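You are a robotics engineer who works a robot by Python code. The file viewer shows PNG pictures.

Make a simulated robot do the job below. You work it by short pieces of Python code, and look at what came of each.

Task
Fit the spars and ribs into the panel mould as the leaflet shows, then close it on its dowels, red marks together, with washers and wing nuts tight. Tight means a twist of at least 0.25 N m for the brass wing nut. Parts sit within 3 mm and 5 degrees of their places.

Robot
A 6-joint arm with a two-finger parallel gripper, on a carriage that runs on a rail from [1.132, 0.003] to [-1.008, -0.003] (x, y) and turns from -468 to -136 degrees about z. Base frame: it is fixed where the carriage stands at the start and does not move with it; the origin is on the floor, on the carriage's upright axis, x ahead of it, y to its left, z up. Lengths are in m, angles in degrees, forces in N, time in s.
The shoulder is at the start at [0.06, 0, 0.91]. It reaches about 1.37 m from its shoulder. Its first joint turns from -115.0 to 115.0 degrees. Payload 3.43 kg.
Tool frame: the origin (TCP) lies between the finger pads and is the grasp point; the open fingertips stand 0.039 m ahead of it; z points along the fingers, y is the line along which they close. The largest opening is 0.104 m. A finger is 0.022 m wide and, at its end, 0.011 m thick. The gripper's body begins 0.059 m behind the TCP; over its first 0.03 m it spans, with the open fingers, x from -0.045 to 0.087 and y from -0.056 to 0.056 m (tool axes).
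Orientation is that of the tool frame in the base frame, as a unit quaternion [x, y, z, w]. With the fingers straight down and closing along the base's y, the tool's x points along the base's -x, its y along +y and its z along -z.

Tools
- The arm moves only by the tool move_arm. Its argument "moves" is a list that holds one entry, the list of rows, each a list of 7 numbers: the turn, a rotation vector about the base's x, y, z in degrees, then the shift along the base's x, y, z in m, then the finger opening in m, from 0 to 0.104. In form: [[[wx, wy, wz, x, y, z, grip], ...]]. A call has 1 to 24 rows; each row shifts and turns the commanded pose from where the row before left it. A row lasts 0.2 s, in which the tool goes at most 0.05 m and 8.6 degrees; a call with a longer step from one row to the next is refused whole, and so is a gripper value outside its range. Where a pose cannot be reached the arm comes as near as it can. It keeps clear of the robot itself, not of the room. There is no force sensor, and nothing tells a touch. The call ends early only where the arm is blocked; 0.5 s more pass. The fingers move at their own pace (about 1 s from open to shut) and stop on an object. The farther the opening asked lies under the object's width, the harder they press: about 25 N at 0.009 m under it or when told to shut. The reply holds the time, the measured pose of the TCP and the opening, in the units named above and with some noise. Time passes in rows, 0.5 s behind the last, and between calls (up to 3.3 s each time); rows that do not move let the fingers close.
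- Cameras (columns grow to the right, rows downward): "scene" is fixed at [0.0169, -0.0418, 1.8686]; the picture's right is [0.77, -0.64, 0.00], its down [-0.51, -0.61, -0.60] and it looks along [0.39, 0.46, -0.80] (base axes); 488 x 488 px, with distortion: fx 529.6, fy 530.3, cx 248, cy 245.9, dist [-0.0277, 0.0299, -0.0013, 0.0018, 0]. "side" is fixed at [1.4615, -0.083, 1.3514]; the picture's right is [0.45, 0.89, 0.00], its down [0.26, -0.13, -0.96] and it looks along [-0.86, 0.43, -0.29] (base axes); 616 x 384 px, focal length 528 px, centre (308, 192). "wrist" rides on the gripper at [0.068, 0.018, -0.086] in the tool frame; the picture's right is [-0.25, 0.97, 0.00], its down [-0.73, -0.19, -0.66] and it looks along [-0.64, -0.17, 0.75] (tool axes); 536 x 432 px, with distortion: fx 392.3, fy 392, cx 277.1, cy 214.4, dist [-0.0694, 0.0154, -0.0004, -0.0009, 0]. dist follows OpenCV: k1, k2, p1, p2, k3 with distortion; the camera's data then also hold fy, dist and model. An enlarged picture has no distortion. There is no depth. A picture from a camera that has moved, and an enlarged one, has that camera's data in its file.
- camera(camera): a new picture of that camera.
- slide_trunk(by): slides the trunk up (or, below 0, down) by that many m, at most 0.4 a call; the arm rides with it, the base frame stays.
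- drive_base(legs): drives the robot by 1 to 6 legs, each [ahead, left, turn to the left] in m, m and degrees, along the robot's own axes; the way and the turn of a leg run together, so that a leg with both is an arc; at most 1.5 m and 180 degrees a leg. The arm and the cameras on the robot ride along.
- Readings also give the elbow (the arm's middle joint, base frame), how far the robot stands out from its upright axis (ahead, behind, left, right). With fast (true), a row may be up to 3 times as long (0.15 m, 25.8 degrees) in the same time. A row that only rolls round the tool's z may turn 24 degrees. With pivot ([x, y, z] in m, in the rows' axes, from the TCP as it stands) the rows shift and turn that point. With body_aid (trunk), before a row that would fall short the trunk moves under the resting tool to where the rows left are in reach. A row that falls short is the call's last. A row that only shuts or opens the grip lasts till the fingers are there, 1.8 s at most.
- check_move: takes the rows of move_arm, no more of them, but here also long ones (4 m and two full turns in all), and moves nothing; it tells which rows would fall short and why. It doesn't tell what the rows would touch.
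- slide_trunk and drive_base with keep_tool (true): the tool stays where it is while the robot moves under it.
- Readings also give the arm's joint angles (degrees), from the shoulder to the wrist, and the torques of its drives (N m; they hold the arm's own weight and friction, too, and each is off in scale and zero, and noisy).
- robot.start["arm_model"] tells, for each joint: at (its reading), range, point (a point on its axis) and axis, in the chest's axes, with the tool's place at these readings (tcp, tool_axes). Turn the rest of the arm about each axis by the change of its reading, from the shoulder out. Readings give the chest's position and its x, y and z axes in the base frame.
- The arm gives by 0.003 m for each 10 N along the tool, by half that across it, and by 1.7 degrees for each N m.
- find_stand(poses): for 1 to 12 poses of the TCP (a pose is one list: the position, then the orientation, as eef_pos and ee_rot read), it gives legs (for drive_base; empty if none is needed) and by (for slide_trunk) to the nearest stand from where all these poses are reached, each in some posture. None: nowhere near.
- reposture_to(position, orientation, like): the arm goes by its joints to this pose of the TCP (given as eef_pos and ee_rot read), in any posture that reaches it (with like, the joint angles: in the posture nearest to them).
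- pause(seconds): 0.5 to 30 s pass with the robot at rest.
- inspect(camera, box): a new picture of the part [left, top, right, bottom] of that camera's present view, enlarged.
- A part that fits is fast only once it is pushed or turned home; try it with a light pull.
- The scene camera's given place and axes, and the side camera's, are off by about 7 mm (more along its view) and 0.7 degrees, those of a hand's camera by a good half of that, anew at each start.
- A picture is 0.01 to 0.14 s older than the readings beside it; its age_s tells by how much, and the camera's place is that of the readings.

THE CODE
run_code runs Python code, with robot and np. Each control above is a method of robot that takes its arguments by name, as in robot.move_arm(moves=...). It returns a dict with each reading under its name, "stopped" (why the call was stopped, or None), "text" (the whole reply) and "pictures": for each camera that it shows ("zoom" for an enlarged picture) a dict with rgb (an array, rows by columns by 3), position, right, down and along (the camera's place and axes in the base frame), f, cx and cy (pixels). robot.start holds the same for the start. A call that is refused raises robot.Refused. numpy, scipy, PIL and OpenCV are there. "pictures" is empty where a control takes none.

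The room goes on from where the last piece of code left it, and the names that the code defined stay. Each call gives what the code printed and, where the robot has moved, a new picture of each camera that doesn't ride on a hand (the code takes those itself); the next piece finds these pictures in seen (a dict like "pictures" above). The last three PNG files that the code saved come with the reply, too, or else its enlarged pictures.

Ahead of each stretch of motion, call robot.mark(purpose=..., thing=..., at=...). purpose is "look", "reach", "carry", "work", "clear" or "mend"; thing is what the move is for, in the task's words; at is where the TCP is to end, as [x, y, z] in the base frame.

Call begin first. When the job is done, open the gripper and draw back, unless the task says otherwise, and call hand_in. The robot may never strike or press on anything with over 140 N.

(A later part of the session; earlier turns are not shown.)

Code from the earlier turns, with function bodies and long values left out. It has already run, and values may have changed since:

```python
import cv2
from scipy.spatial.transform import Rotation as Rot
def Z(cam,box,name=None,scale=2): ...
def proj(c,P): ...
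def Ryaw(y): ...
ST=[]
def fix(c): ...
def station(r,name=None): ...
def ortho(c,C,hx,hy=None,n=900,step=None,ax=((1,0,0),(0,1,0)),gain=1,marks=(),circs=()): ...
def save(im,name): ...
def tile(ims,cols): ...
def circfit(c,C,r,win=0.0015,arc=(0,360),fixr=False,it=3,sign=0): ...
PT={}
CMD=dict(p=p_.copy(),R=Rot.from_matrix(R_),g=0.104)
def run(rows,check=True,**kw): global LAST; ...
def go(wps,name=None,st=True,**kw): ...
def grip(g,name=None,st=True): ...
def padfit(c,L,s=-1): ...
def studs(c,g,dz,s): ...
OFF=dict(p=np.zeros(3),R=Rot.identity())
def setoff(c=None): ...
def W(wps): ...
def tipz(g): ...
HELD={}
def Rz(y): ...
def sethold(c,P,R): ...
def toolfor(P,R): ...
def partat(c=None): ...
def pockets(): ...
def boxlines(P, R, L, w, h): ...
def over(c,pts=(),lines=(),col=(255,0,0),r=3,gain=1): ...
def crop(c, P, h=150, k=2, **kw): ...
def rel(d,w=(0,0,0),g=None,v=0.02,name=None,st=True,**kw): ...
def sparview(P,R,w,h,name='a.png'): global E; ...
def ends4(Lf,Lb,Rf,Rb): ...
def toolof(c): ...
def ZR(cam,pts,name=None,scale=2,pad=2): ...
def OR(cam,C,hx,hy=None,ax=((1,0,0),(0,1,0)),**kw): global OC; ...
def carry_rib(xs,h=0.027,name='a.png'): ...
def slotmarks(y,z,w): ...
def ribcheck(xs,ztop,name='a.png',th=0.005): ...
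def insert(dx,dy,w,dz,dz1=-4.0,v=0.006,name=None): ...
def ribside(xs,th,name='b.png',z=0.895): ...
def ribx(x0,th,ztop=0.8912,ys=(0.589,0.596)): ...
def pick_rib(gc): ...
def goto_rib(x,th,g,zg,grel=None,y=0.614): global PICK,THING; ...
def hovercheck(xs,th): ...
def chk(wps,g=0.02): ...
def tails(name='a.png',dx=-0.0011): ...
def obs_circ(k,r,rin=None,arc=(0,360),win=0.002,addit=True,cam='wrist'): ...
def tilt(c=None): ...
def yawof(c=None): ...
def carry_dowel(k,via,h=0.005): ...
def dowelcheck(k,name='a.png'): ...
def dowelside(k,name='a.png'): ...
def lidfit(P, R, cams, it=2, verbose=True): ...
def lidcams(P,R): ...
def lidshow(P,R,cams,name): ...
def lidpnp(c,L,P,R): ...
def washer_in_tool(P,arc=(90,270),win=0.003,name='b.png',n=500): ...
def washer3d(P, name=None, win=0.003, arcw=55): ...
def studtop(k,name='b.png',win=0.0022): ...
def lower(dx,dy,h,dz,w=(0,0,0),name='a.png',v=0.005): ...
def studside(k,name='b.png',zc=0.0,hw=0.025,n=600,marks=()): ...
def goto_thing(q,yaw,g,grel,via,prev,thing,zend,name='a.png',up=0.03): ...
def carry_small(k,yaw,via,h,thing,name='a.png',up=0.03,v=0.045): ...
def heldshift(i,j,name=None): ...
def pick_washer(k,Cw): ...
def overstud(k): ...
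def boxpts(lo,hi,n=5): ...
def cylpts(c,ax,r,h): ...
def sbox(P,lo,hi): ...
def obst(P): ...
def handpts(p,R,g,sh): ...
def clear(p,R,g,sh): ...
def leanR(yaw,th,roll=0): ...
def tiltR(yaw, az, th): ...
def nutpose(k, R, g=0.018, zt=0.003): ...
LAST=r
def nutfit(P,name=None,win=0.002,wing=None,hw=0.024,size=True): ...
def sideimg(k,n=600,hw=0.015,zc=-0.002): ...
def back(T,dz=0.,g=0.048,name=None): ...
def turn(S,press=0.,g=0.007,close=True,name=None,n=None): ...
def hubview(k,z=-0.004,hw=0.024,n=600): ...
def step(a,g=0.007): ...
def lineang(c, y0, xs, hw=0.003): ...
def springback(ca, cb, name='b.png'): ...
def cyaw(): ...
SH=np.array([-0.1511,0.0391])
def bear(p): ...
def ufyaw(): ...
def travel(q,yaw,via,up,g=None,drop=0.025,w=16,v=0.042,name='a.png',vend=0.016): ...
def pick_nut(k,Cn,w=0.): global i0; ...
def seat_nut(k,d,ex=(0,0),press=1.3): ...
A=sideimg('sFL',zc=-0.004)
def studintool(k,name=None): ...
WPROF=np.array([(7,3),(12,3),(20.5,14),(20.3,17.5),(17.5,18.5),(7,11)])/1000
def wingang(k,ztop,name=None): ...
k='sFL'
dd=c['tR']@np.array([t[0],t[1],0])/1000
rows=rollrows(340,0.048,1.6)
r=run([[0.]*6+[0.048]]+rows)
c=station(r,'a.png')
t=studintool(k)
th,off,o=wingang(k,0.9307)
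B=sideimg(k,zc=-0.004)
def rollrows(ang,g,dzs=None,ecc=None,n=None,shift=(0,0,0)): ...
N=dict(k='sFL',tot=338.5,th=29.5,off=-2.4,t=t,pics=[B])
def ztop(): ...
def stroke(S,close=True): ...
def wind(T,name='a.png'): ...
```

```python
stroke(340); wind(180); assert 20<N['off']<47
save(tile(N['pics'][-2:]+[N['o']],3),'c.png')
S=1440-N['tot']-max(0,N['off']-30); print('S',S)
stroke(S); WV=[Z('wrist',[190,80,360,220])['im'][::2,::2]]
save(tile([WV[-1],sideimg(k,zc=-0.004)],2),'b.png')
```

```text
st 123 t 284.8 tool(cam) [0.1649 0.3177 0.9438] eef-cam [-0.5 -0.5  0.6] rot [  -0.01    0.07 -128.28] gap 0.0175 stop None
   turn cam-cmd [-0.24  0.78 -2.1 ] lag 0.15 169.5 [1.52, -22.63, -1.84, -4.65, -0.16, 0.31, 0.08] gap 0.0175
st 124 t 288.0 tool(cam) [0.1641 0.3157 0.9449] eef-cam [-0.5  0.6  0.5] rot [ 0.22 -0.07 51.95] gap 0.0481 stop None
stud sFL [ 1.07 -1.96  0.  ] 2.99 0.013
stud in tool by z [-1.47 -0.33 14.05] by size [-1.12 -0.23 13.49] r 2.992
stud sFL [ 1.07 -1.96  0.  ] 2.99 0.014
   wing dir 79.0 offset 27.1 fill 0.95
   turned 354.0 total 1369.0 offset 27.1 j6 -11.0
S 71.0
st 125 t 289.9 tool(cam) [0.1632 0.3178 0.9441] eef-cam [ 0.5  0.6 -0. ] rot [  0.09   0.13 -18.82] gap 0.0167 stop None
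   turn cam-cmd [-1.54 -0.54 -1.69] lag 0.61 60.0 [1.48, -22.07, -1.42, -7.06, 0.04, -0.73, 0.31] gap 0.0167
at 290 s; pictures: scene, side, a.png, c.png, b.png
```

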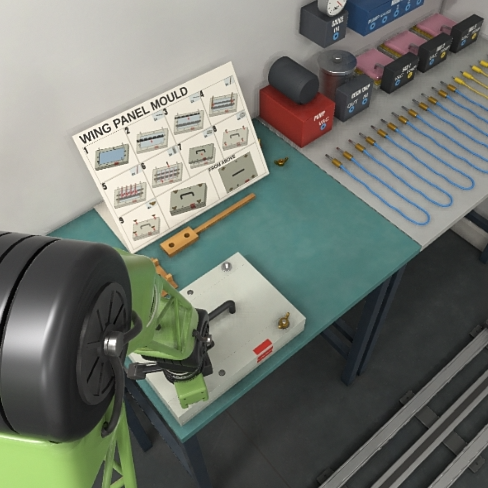

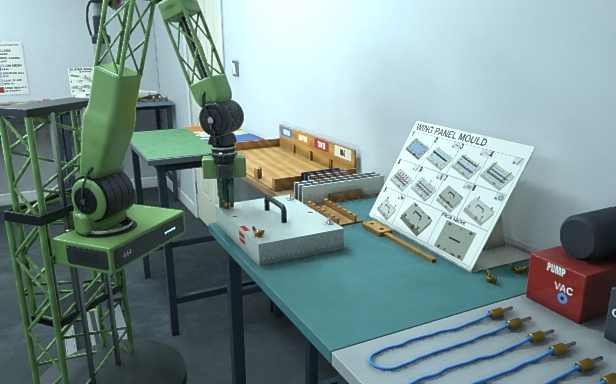

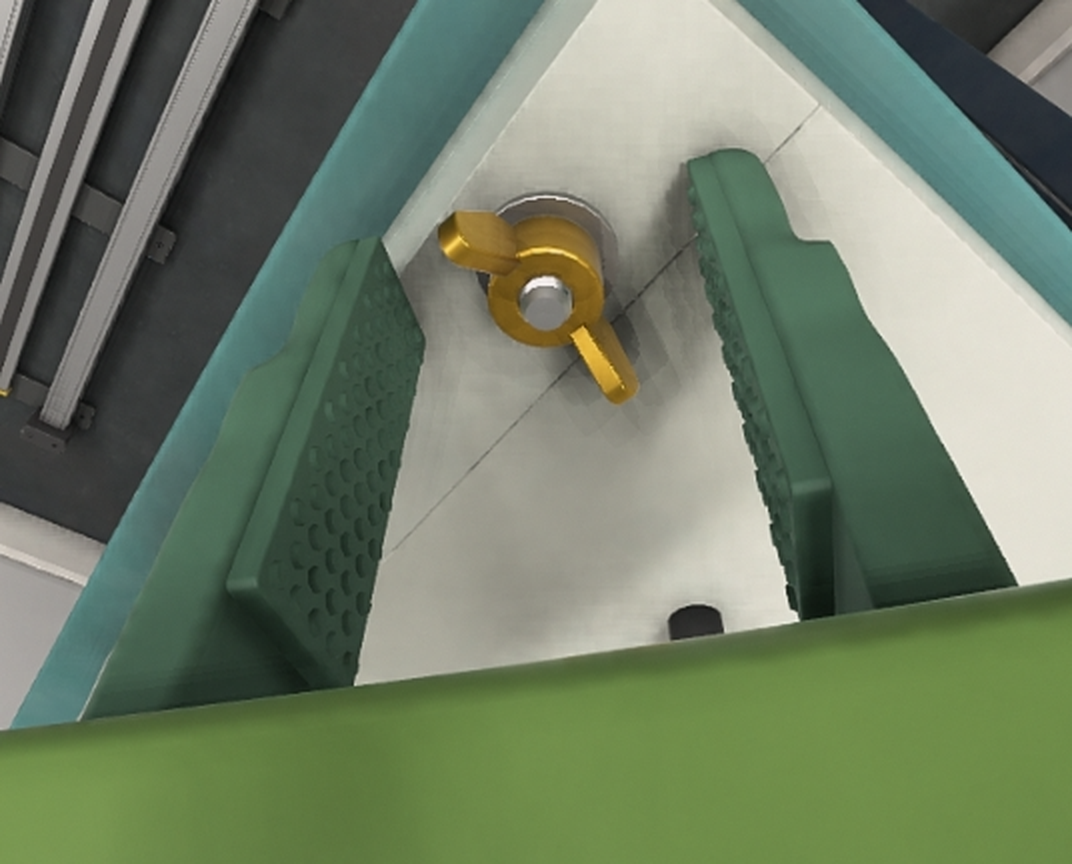

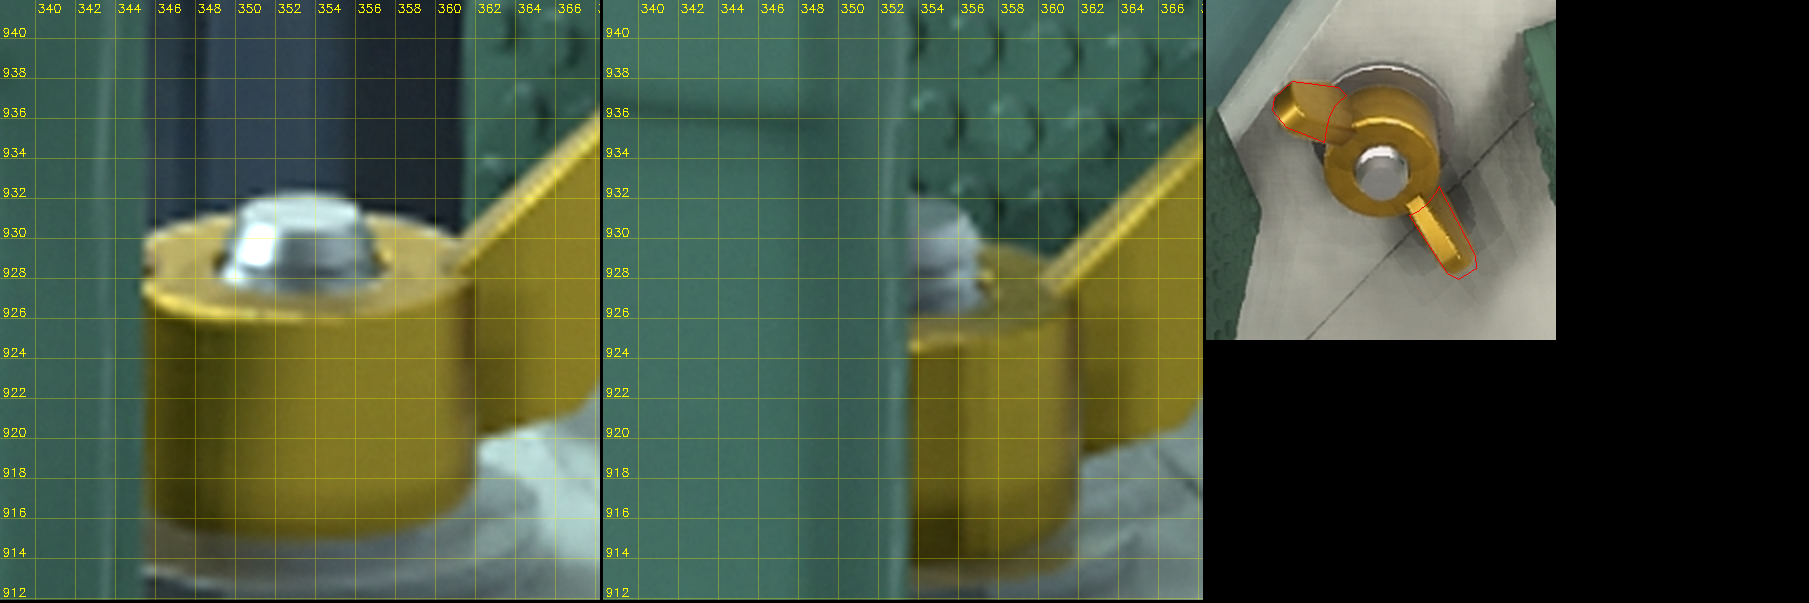

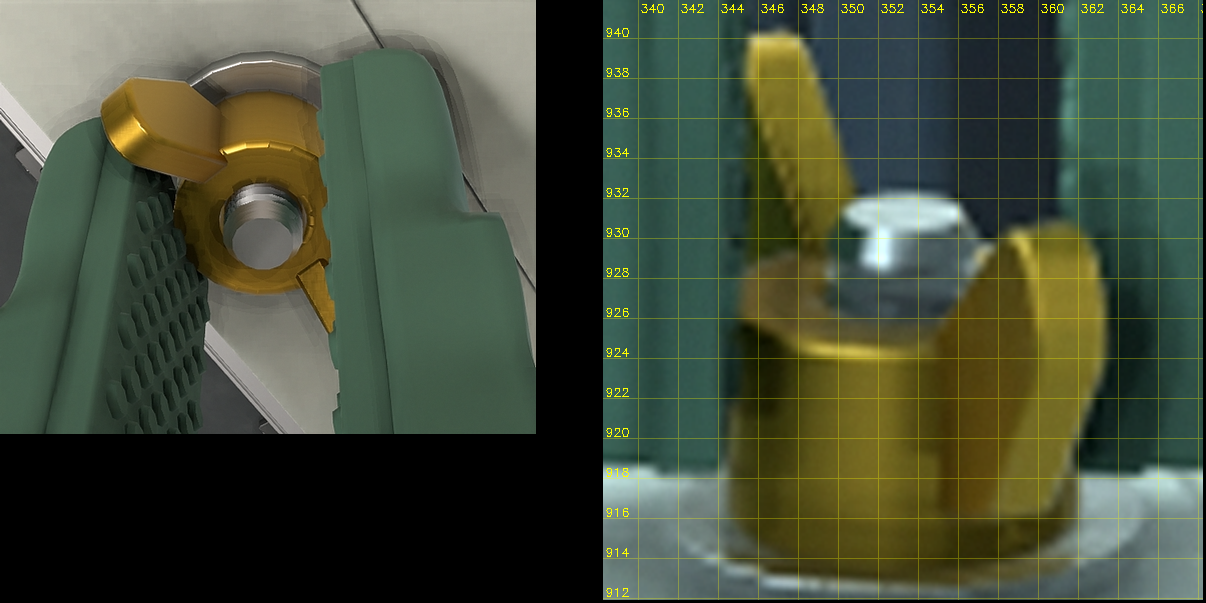

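```python
g0=LAST['finger_gap']
for a in (14,8,8):
    l,t,g=step(a)
    if l>1.0 or g>g0+0.0005: break
save(tile(WV,3),'b.png')
```

```text
st 126 t 290.8 tool(cam) [0.1641 0.3179 0.9437] eef-cam [0.1 0.5 0.4] rot [  0.     0.09 -32.67] gap 0.0173 stop None
   step 14 lag 0.76 0.80 j6 74.1 tq6 0.59 gap 0.0173
at 291 s; pictures: scene, side, b.png
```

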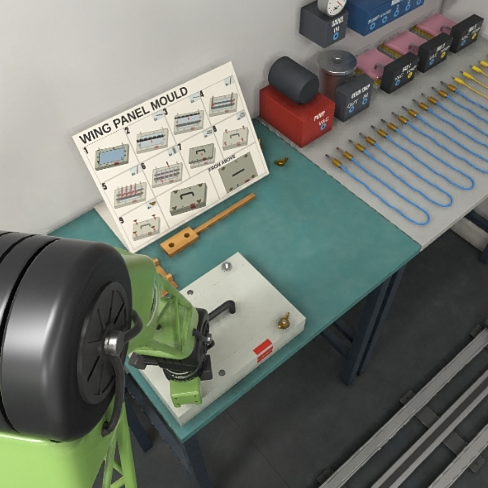

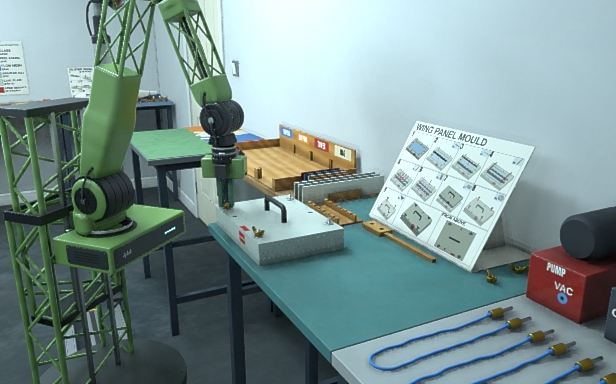

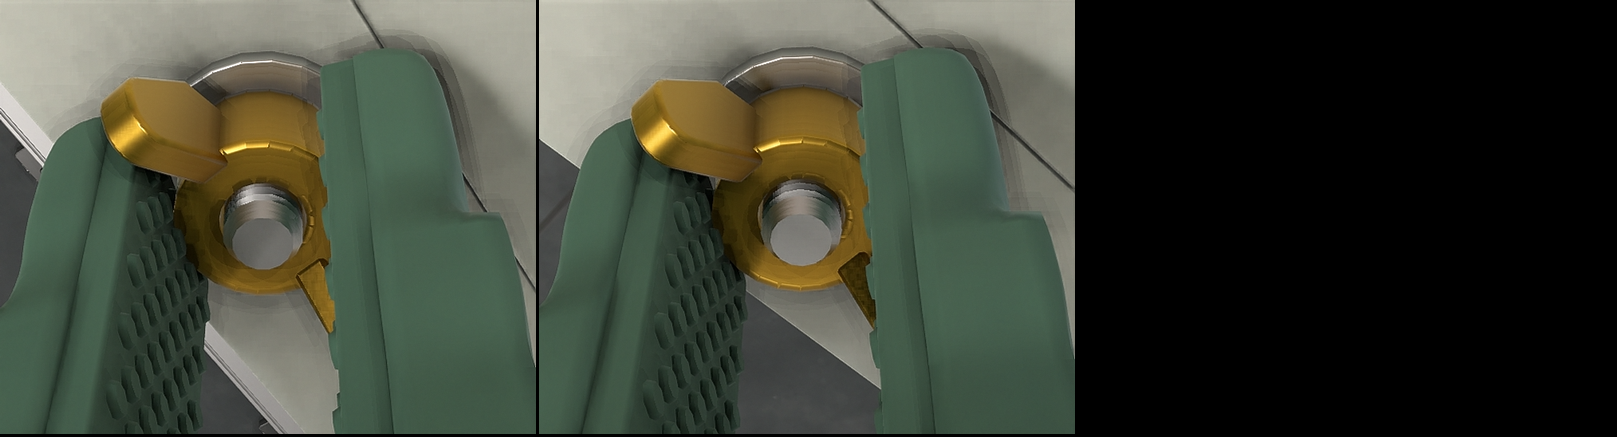

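```python
l,t,g=step(9); save(tile(WV,3),'b.png')
```

```text
st 127 t 291.6 tool(cam) [0.163  0.3171 0.9441] eef-cam [0.3 0.9 0.2] rot [ -0.04  -0.07 -41.4 ] gap 0.0173 stop None
   step 9 lag 1.03 1.06 j6 83.0 tq6 0.94 gap 0.0173
at 292 s; pictures: scene, side, b.png
```

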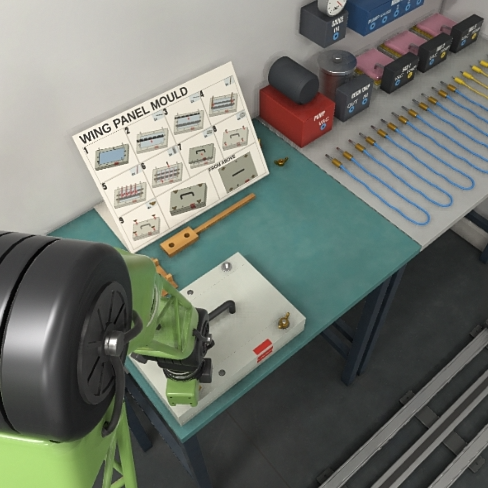

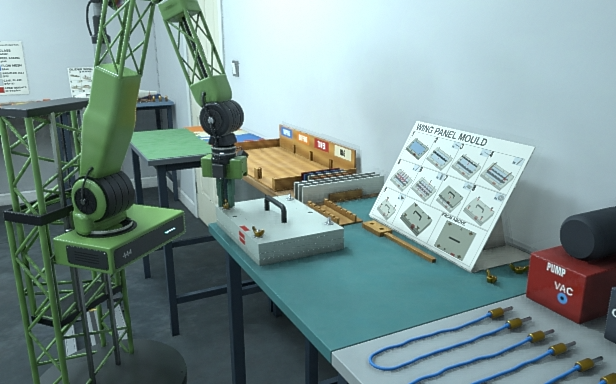

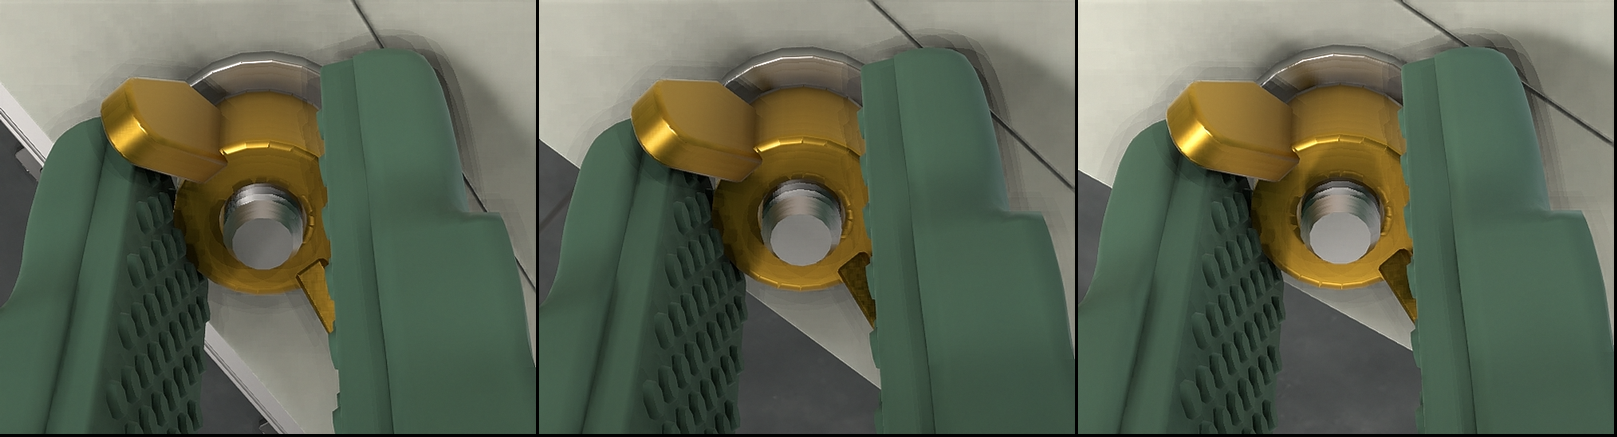

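```python
def release_check(k):
    ca=fix(ST[-1]['full']); ra=LAST
    robot.mark(purpose='clear',thing='wing nut',at=[float(PT[k][0]),float(PT[k][1]),0.98])
    cb=grip(0.030,'a.png'); rb=LAST
    print('spring-back: cam %.2f eef %.2f j6 %.2f'%(yawof(ca)-yawof(cb),(Rot.from_quat(ra['ee_rot'])*Rot.from_quat(rb['ee_rot']).inv()).as_rotvec(degrees=True)[2],rb['joint angles'][-1]-ra['joint angles'][-1]),'tq',ra['joint torques'][-1],rb['joint torques'][-1])
    cb2=dict(ca); cb2['im']=cb['im']; C=PT[k]*[1,1,0]+[0,0,0.9143]
    save(tile([ortho(x,C,0.08,n=700,step=0.01) for x in(ca,cb2)],2),'b.png'); return wingang(k,0.9269,'c.png')[:2]
print(release_check('sFL'))
```

```text
st 128 t 292.2 tool(cam) [0.163  0.3174 0.9446] eef-cam [ 0.1  1.  -0.2] rot [ -0.01   0.11 -42.05] gap 0.0296 stop None
   cam-cmd mm [-1.74 -0.97 -1.19] deg [0.03 0.1  0.38] tq [2.47, -23.04, 0.57, -5.24, -0.01, 0.1, 0.6]
spring-back: cam 0.65 eef 0.72 j6 0.70 tq 0.94 0.6
stud sFL [-0.33 -2.41  0.  ] 2.98 0.008
   wing dir 168.5 offset 30.5 fill 0.95
(np.float64(168.5), np.float64(30.548088278475745))
at 292 s; pictures: scene, side, a.png, b.png, c.png
```

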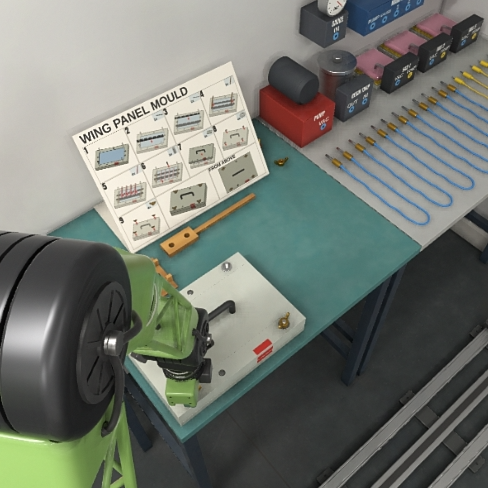

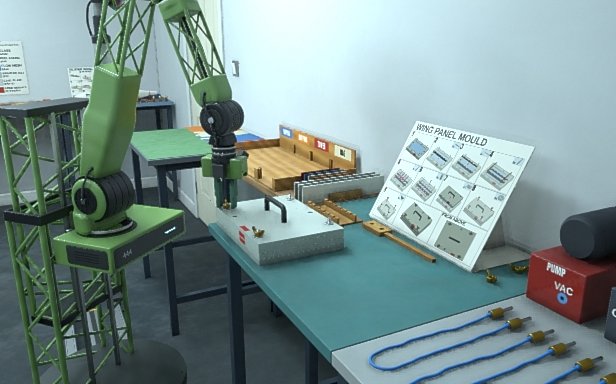

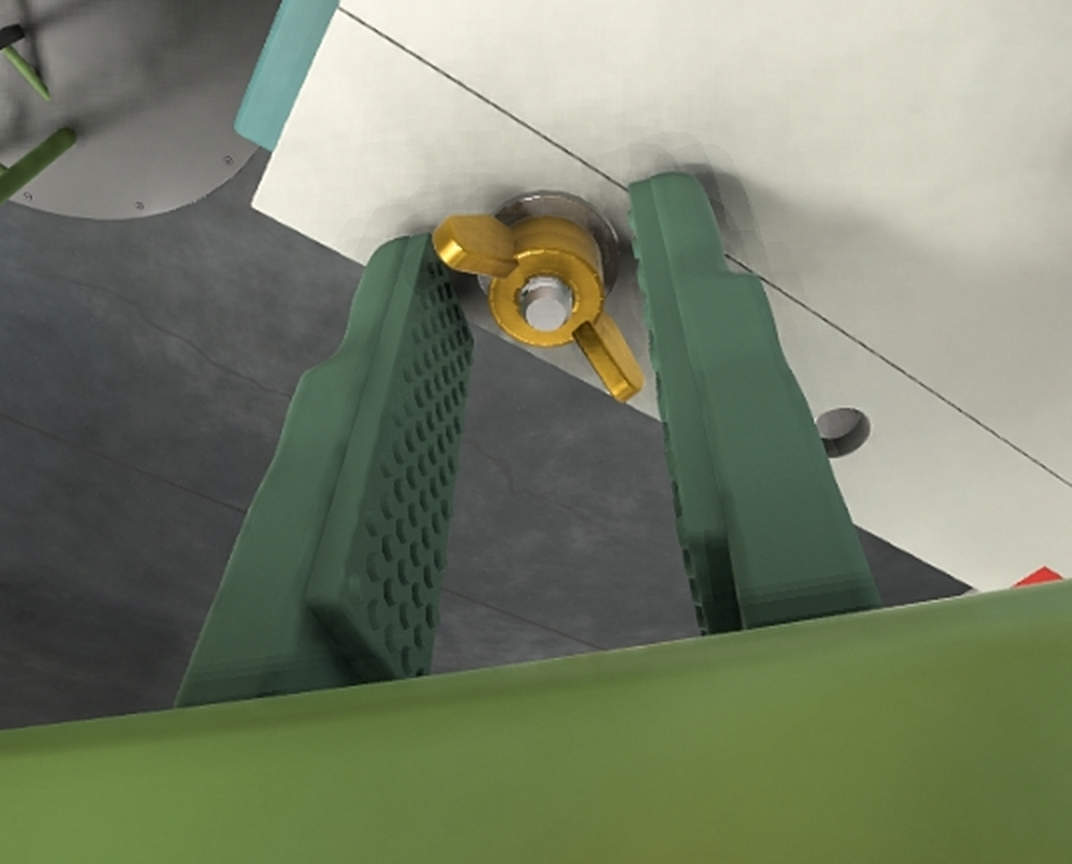

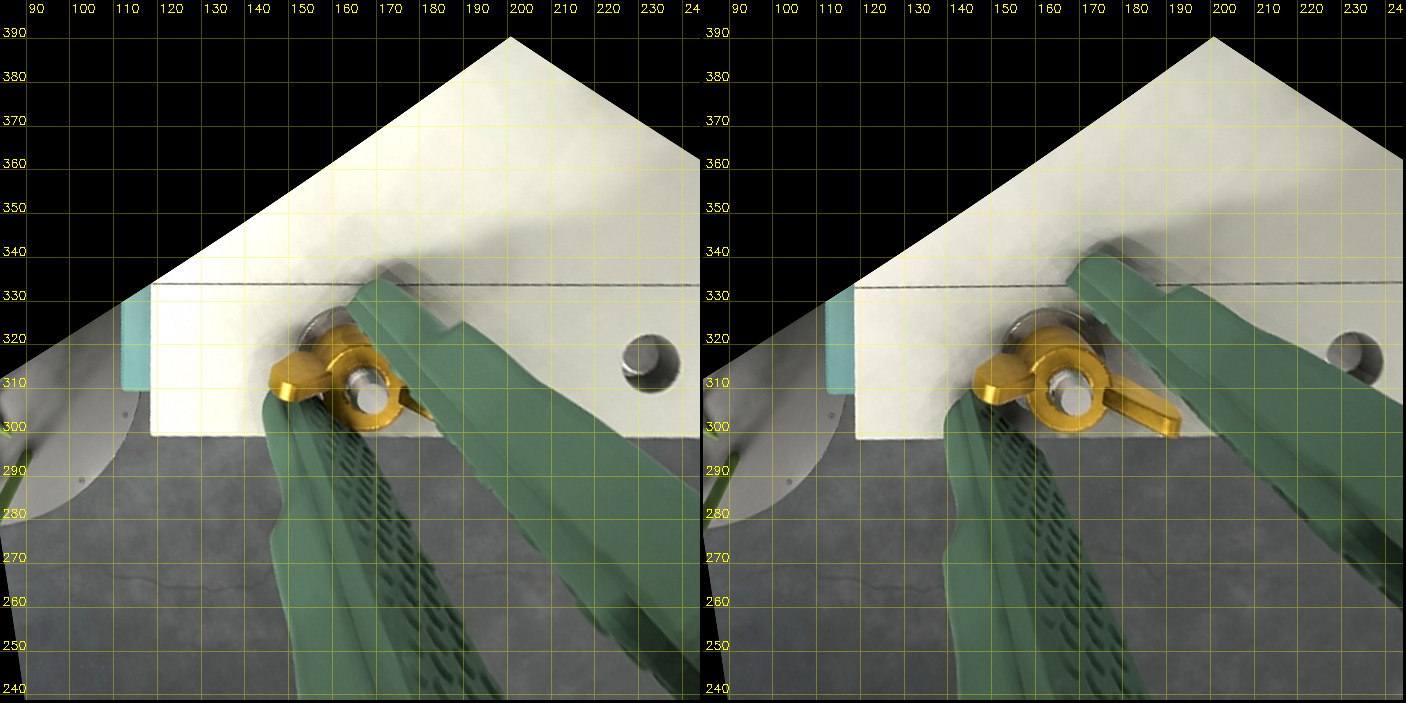

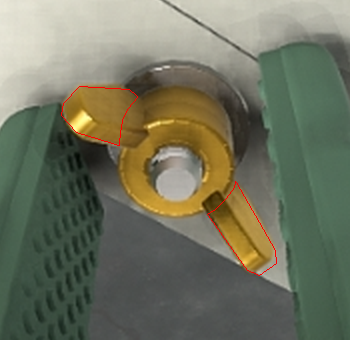

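```python
sh=np.array([SH[0],SH[1],0.9096])
def clr(p,R,g,sh=sh):
    H=handpts(np.array(p,float),R,g,sh)
    if H is None: return 'reach'
    L=sorted((round(float(v.min())*1000,1),k+'/'+o) for k,P in H.items() for o,v in obst(P).items() if o!='table'); return L[:3]
for yaw in (150,162,172,180,187):
    for z in (0.887,0.912,0.94): print(yaw,z,clr([0.7338,0.7028,z],Ryaw(yaw),0.03))
for f in np.linspace(0.6,1,9):
    p=np.array([0.164,0.318,0])+f*np.array([0.570,0.385,0]); p[2]=np.interp(f,[0.45,0.85,1],[1.0,0.965,0.937]); print(round(f,2),p.round(3),clr(p,Ryaw(-42+f*222),0.03))
```

```text
150 0.887 [(13.5, 'box/leaf'), (28.4, 'fing/leaf'), (29.7, 'body/pump')]
150 0.912 [(20.6, 'box/leaf'), (34.2, 'body/pump'), (35.2, 'fing/leaf')]
150 0.94 [(29.1, 'box/leaf'), (44.6, 'fing/leaf'), (45.4, 'body/motor')]
162 0.887 [(10.6, 'box/leaf'), (28.6, 'body/leaf'), (31.9, 'cam/pump')]
162 0.912 [(17.5, 'box/leaf'), (32.9, 'body/leaf'), (38.5, 'fing/leaf')]
162 0.94 [(29.8, 'box/leaf'), (37.8, 'body/leaf'), (41.8, 'fing/leaf')]
172 0.887 [(8.8, 'box/leaf'), (19.8, 'cam/pump'), (24.5, 'body/leaf')]
172 0.912 [(20.4, 'box/leaf'), (26.5, 'body/leaf'), (37.0, 'fing/leaf')]
172 0.94 [(28.7, 'body/leaf'), (34.1, 'box/leaf'), (38.7, 'fing/leaf')]
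180 0.887 [(10.9, 'cam/pump'), (12.8, 'box/leaf'), (19.8, 'body/leaf')]
180 0.912 [(19.8, 'body/leaf'), (25.1, 'box/leaf'), (34.6, 'cam/pump')]
180 0.94 [(22.1, 'body/leaf'), (34.8, 'fing/leaf'), (39.0, 'box/leaf')]
187 0.887 [(9.0, 'cam/pump'), (13.2, 'body/leaf'), (17.7, 'box/leaf')]
187 0.912 [(13.2, 'body/leaf'), (29.9, 'box/leaf'), (31.1, 'fing/leaf')]
187 0.94 [(18.4, 'body/leaf'), (31.2, 'fing/leaf'), (38.8, 'cam/motor')]
0.6 [0.506 0.549 0.987] [(174.3, 'fing/leaf'), (177.1, 'box/leaf'), (191.6, 'body/leaf')]
0.65 [0.534 0.568 0.982] [(150.4, 'fing/leaf'), (155.1, 'box/leaf'), (163.9, 'body/leaf')]
0.7 [0.563 0.587 0.978] [(127.2, 'fing/leaf'), (134.7, 'box/leaf'), (137.4, 'body/leaf')]
0.75 [0.592 0.607 0.974] [(104.6, 'fing/leaf'), (112.3, 'body/leaf'), (116.0, 'box/leaf')]
0.8 [0.62  0.626 0.969] [(82.9, 'fing/leaf'), (89.1, 'body/leaf'), (98.9, 'box/leaf')]
0.85 [0.648 0.645 0.965] [(62.2, 'fing/leaf'), (67.7, 'body/leaf'), (83.3, 'box/leaf')]
0.9 [0.677 0.665 0.956] [(40.1, 'fing/leaf'), (45.8, 'body/leaf'), (66.8, 'box/leaf')]
0.95 [0.706 0.684 0.946] [(22.8, 'fing/leaf'), (26.1, 'body/leaf'), (51.5, 'box/leaf')]
1.0 [0.734 0.703 0.937] [(21.6, 'body/leaf'), (35.0, 'fing/leaf'), (37.3, 'box/leaf')]
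at 292 s; pictures: none, as the robot has not moved
```

```python
OFF['p']=np.array([-0.0008,0.0,-0.001])
robot.mark(purpose='reach',thing='wing nut',at=[0.7338,0.7030,0.887])
c=travel([0.7338,0.7030,0.914],162,[(0.08,1.0),(0.45,1.0),(0.85,0.965)],0.035,w=8.2)
Cn=nutfit(PT['n3']+[0.0,0.0005,0],'b.png')
save(OR('wrist',PT['n3']+[0,0.03,0],0.09,n=900,step=0.01),'c.png')
```

```text
st 129 t 299.2 tool(cam) [0.7337 0.7032 0.9143] eef-cam [ 0.  -0.  -0.2] rot [  0.08   0.07 162.45] gap 0.0296 stop None
   cam-cmd mm [-0.95  0.21 -0.68] deg [-0.04  0.06  0.45] tq [2.84, -74.5, -1.35, -12.5, -0.01, 0.21, 0.44]
nut r 4.342 8.900 e 0.000 C [0.7341 0.7053 0.8713] C3 [0.7339 0.7055 0.8707] rel tcp [  0.21   2.3  -43.62] in tool [-0.46 -2.3  43.62]
at 299 s; pictures: scene, side, a.png, b.png, c.png
```

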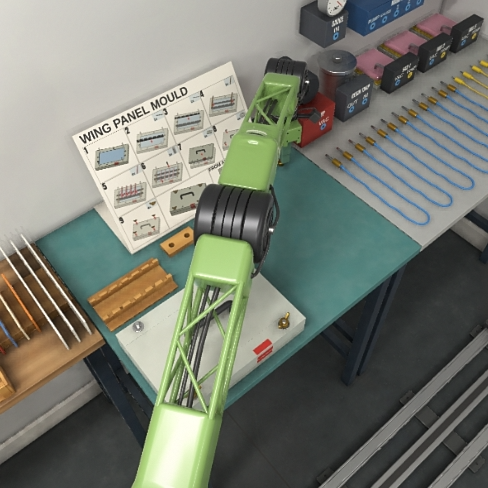

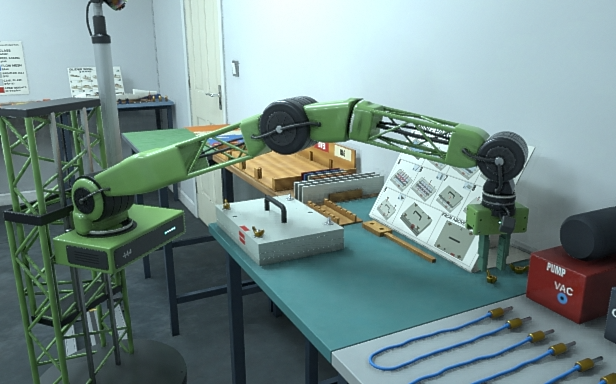

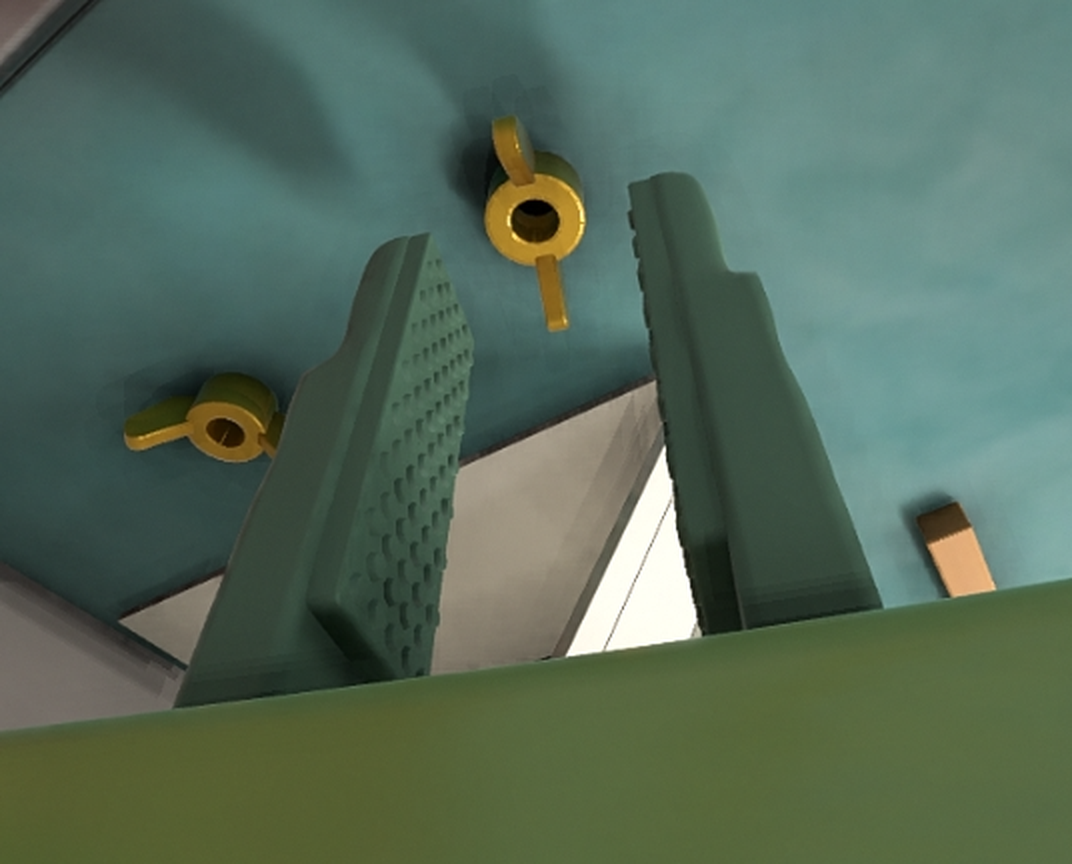

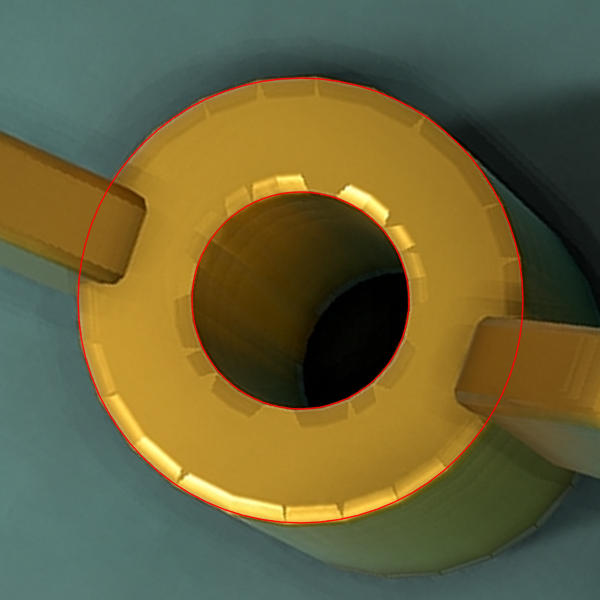

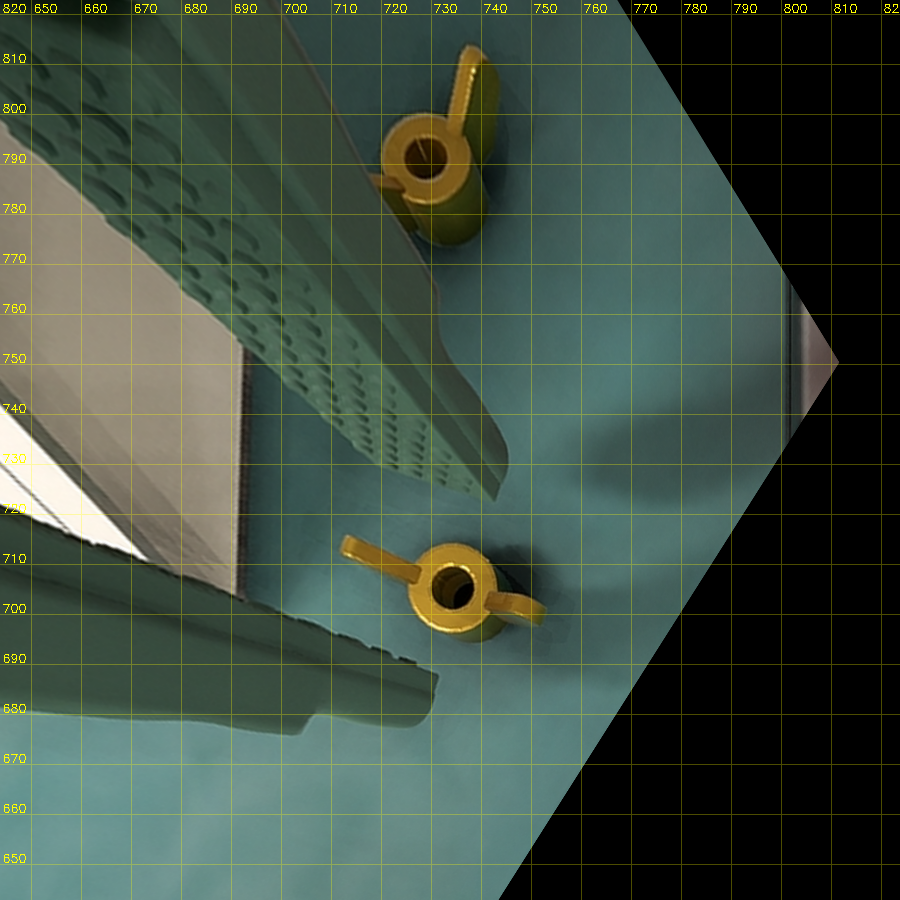

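```python
c=fix(ST[-1]['full']); Cn3=Cn.copy()
C4=nutfit(np.array([0.729,0.7912,0.8713]),None,size=False); PT['n4']=C4.copy()
def dots(cz,P,col,im,r=1):
    for u,v in proj(cz,np.array(P)): 
        if -1e4<u<1e4 and -1e4<v<1e4: cv2.circle(im,(int(round(u)),int(round(v))),r,col,-1)
edge=np.array([0.6846,0.6936,0.8651])+np.linspace(0,1,40)[:,None]*np.array([0.0044,0.149,0.2612])
im=c['im'].copy(); dots(c,edge[:14],(255,0,0),im,2); save(im,'a.png')
H=handpts(c['tp'],Rot.from_matrix(c['tR']),0.03,sh)
cz=ZR('side',[c['tp']+[0,-0.13,-0.06],c['tp']+[0,0.2,0.31]]); im=np.clip(cz['im']*1.4,0,255).astype(np.uint8); im0=im.copy()
for (k_,P),col in zip(H.items(),[(255,0,0),(255,255,0),(0,255,255),(255,0,255),(255,128,0),(0,0,255),(255,255,255),(255,0,0)]):
    cv2.polylines(im,[cv2.convexHull(proj(cz,P).round().astype(np.int32))],True,col,1)
dots(cz,edge,(255,0,0),im,2); save(im,'b.png')
cz=ZR('scene',[(0.62,0.62,0.86),(0.9,0.62,0.86),(0.62,0.9,0.86),(0.9,0.9,1.05),(0.62,0.85,1.2)]); im=cz['im'].copy()
for (k_,P),col in zip(H.items(),[(255,0,0),(255,255,0),(0,255,255),(255,0,255),(255,128,0),(0,0,255),(255,255,255),(255,0,0)]):
    cv2.polylines(im,[cv2.convexHull(proj(cz,P).round().astype(np.int32))],True,col,1)
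dots(cz,edge,(255,0,0),im,2); save(im,'c.png')
```

```text
nut r 4.355 8.889 e 0.000 C [0.7287 0.7913 0.8713] C3 [0.7287 0.7913 0.8713] rel tcp [ -4.93  88.09 -43.02] in tool [-31.23 -82.54  42.96]
at 299 s; pictures: a.png, b.png, c.png
```

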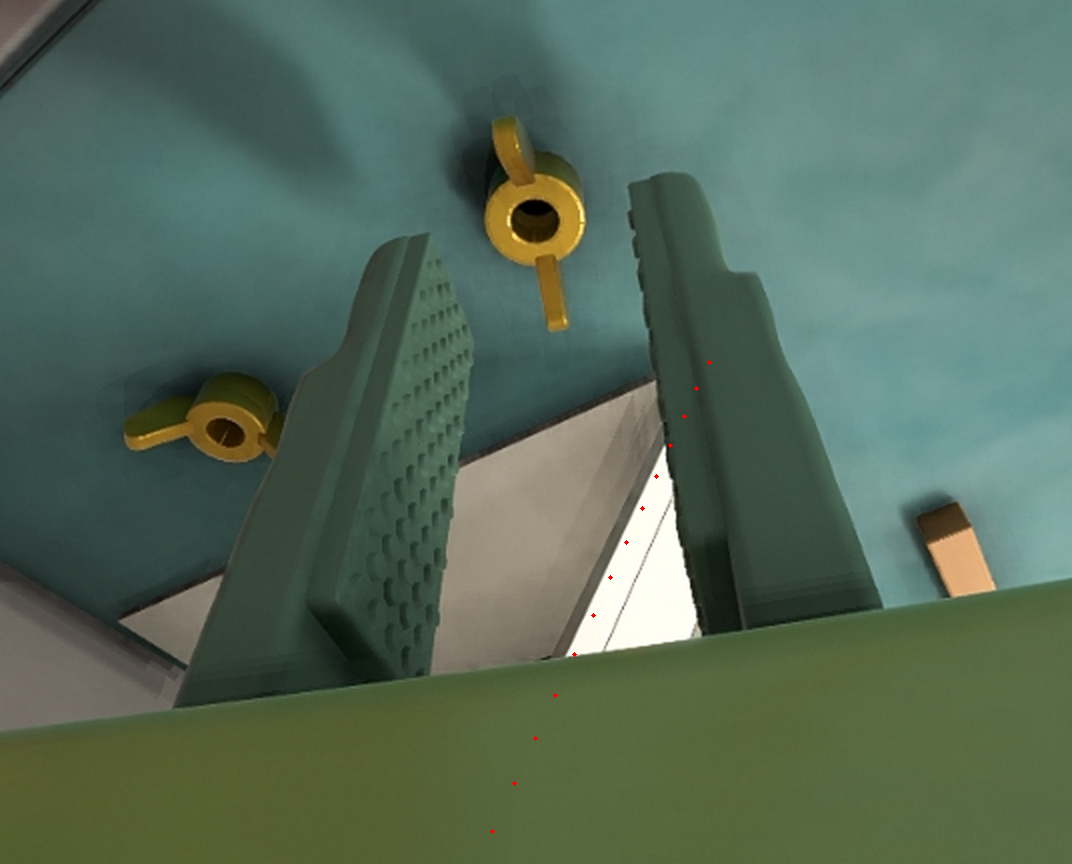

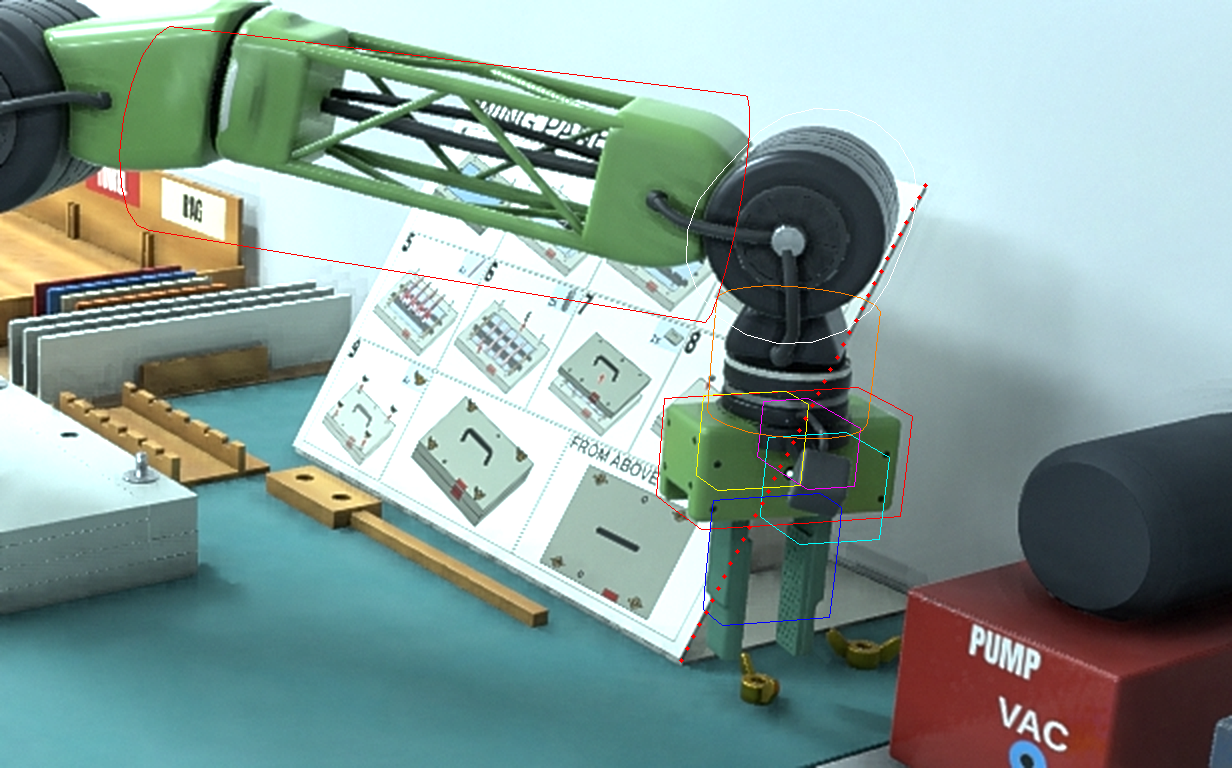

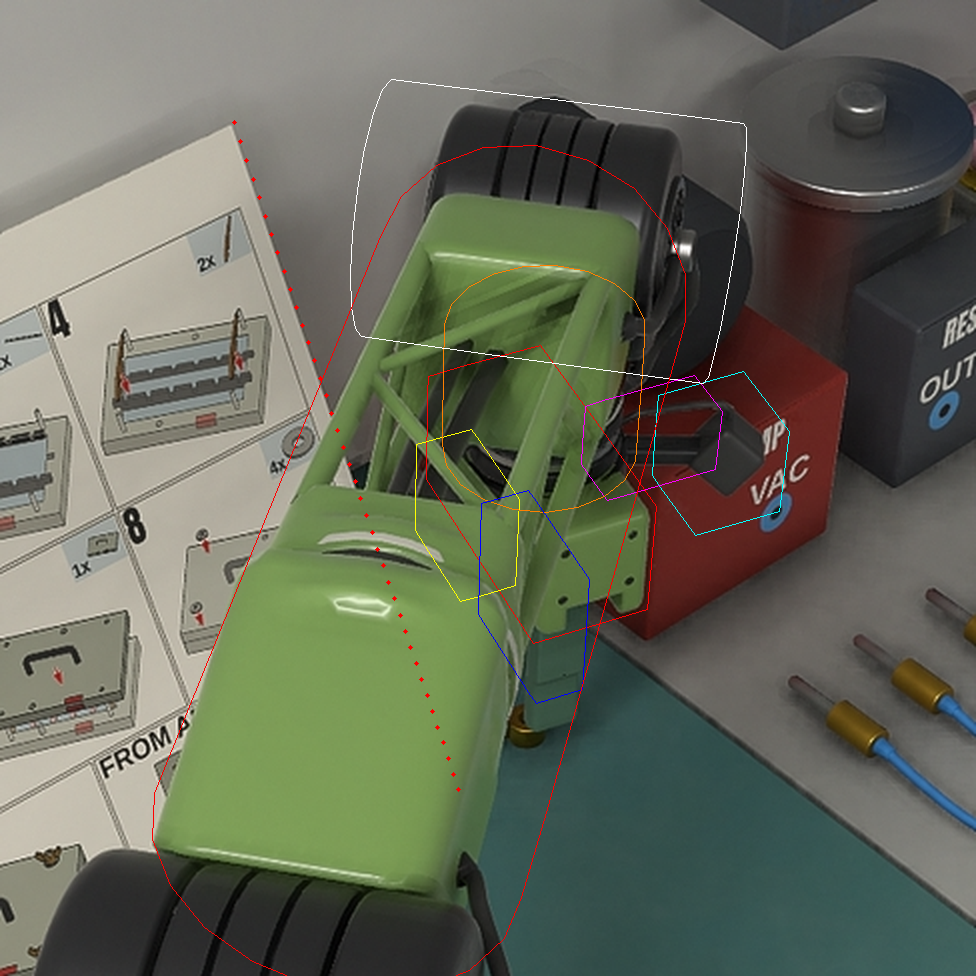

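```python
print(clr([0.7339,0.7055,0.887],Ryaw(162),0.03))
c=pick_nut('n3',Cn3)
k='sBL'; yaw=bear(PT[k])+169; p=PT[k]+[0,0,0.036]-Ryaw(yaw).apply(HELD['p']); print(yaw,p)
robot.mark(purpose='carry',thing='wing nut',at=[float(p[0]),float(p[1]),0.948])
p0=CMD['p']+OFF['p']; y0=ufyaw()
wp=[((p0[0],p0[1]-0.002,p0[2]+0.025),Ryaw(y0),None,0.018),((0.715,0.655,0.95),Ryaw(y0+2),None,0.035),((0.64,0.60,0.985),Ryaw(y0+10),None),((0.42,0.55,1.005),Ryaw(y0+(yaw-y0)*0.55),None),((0.19,0.509,1.008),Ryaw(yaw-4),None),(p,Ryaw(yaw),None,0.02)]
for w_ in wp[:3]: print(clr(w_[0],w_[1],0.018))
c=go(W(wp),'a.png',v=0.042)
d=overstud(k); print(LAST['text'])
```

```text
[(10.0, 'box/leaf'), (27.8, 'body/leaf'), (29.4, 'cam/pump')]
st 130 t 300.3 tool(cam) [0.7355 0.7049 0.8856] eef-cam [-0.5  0.1  0.1] rot [  0.2    0.22 162.41] gap 0.0293 stop None
   cam-cmd mm [ 0.67 -0.45 -1.94] deg [-0.13  0.16  0.41] tq [2.35, -76.01, -1.51, -14.27, -0.15, -0.18, 0.67]
nut r 4.341 8.886 e 0.001 C [0.7338 0.7041 0.8713] C3 [0.7335 0.7043 0.8708] rel tcp [ -1.98  -0.59 -14.82] in tool [-1.68  1.12 14.82]
st 131 t 301.1 tool(cam) [0.7353 0.7048 0.8859] eef-cam [-0.5  0.1  0.1] rot [  0.18   0.21 162.41] gap 0.0182 stop None
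   cam-cmd mm [ 0.48 -0.54 -1.64] deg [-0.12  0.15  0.41] tq [2.33, -74.18, -0.42, -13.74, -0.16, 0.21, 0.22]
nut r 4.356 8.891 e 0.013 C [0.7338 0.7053 0.8711] C3 [0.7338 0.7053 0.871 ] rel tcp [ -1.53   0.56 -14.95] in tool [-1.6  -0.12 14.96]
held at [-1.58 -0.15 25.96] [  -0.18   -0.21 -162.41]
224.84682812719393 [0.1657 0.5053 0.9928]
[(17.1, 'box/leaf'), (32.9, 'body/leaf'), (37.7, 'fing/leaf')]
[(54.7, 'body/leaf'), (56.7, 'fing/leaf'), (75.0, 'body/motor')]
[(117.5, 'fing/leaf'), (118.6, 'body/leaf'), (145.3, 'box/leaf')]
st 132 t 305.7 tool(cam) [0.1668 0.504  0.9924] eef-cam [-0.2  0.2 -0.1] rot [   0.17    0.03 -135.04] gap 0.0182 stop None
   cam-cmd mm [ 0.28 -1.21 -1.46] deg [ 0.08 -0.11  0.12] tq [3.62, -29.96, -0.08, -8.8, -0.16, 0.04, 0.46]
stud sBL [-1.24 -1.02  0.  ] 2.97 0.016
held minus stud [ 2.38 -0.15 35.54]
t: 305.7
eef_pos: [0.1666, 0.5042, 0.9923]
ee_rot: [0.924, 0.382, 0.001, 0.001]
finger_gap: 0.0182
joint angles: [-13.7, 17.9, 0.0, 126.3, -0.2, 35.8, -169.2]
joint torques: [3.62, -29.96, -0.08, -8.8, -0.16, 0.04, 0.46]
elbow: [-0.0059, 0.2541, 1.5522]
joints allow a turn about the tool's z of: [340.0, 0.0]
trunk travel left (down, up): [-0.525, 0.465]
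robot x, y, heading: [-0.1962, 0.0012, 41.9]
stands out: [1.252, 0.867, 0.795, 1.138]
chest position: [-0.1956, -0.001, 0.9097]
chest axes: [[0.744, 0.6682, 0.0], [-0.6682, 0.744, 0.0], [0.0, 0.0, 1.0]]
at 306 s; pictures: scene, side, c.png, a.png, b.png
```

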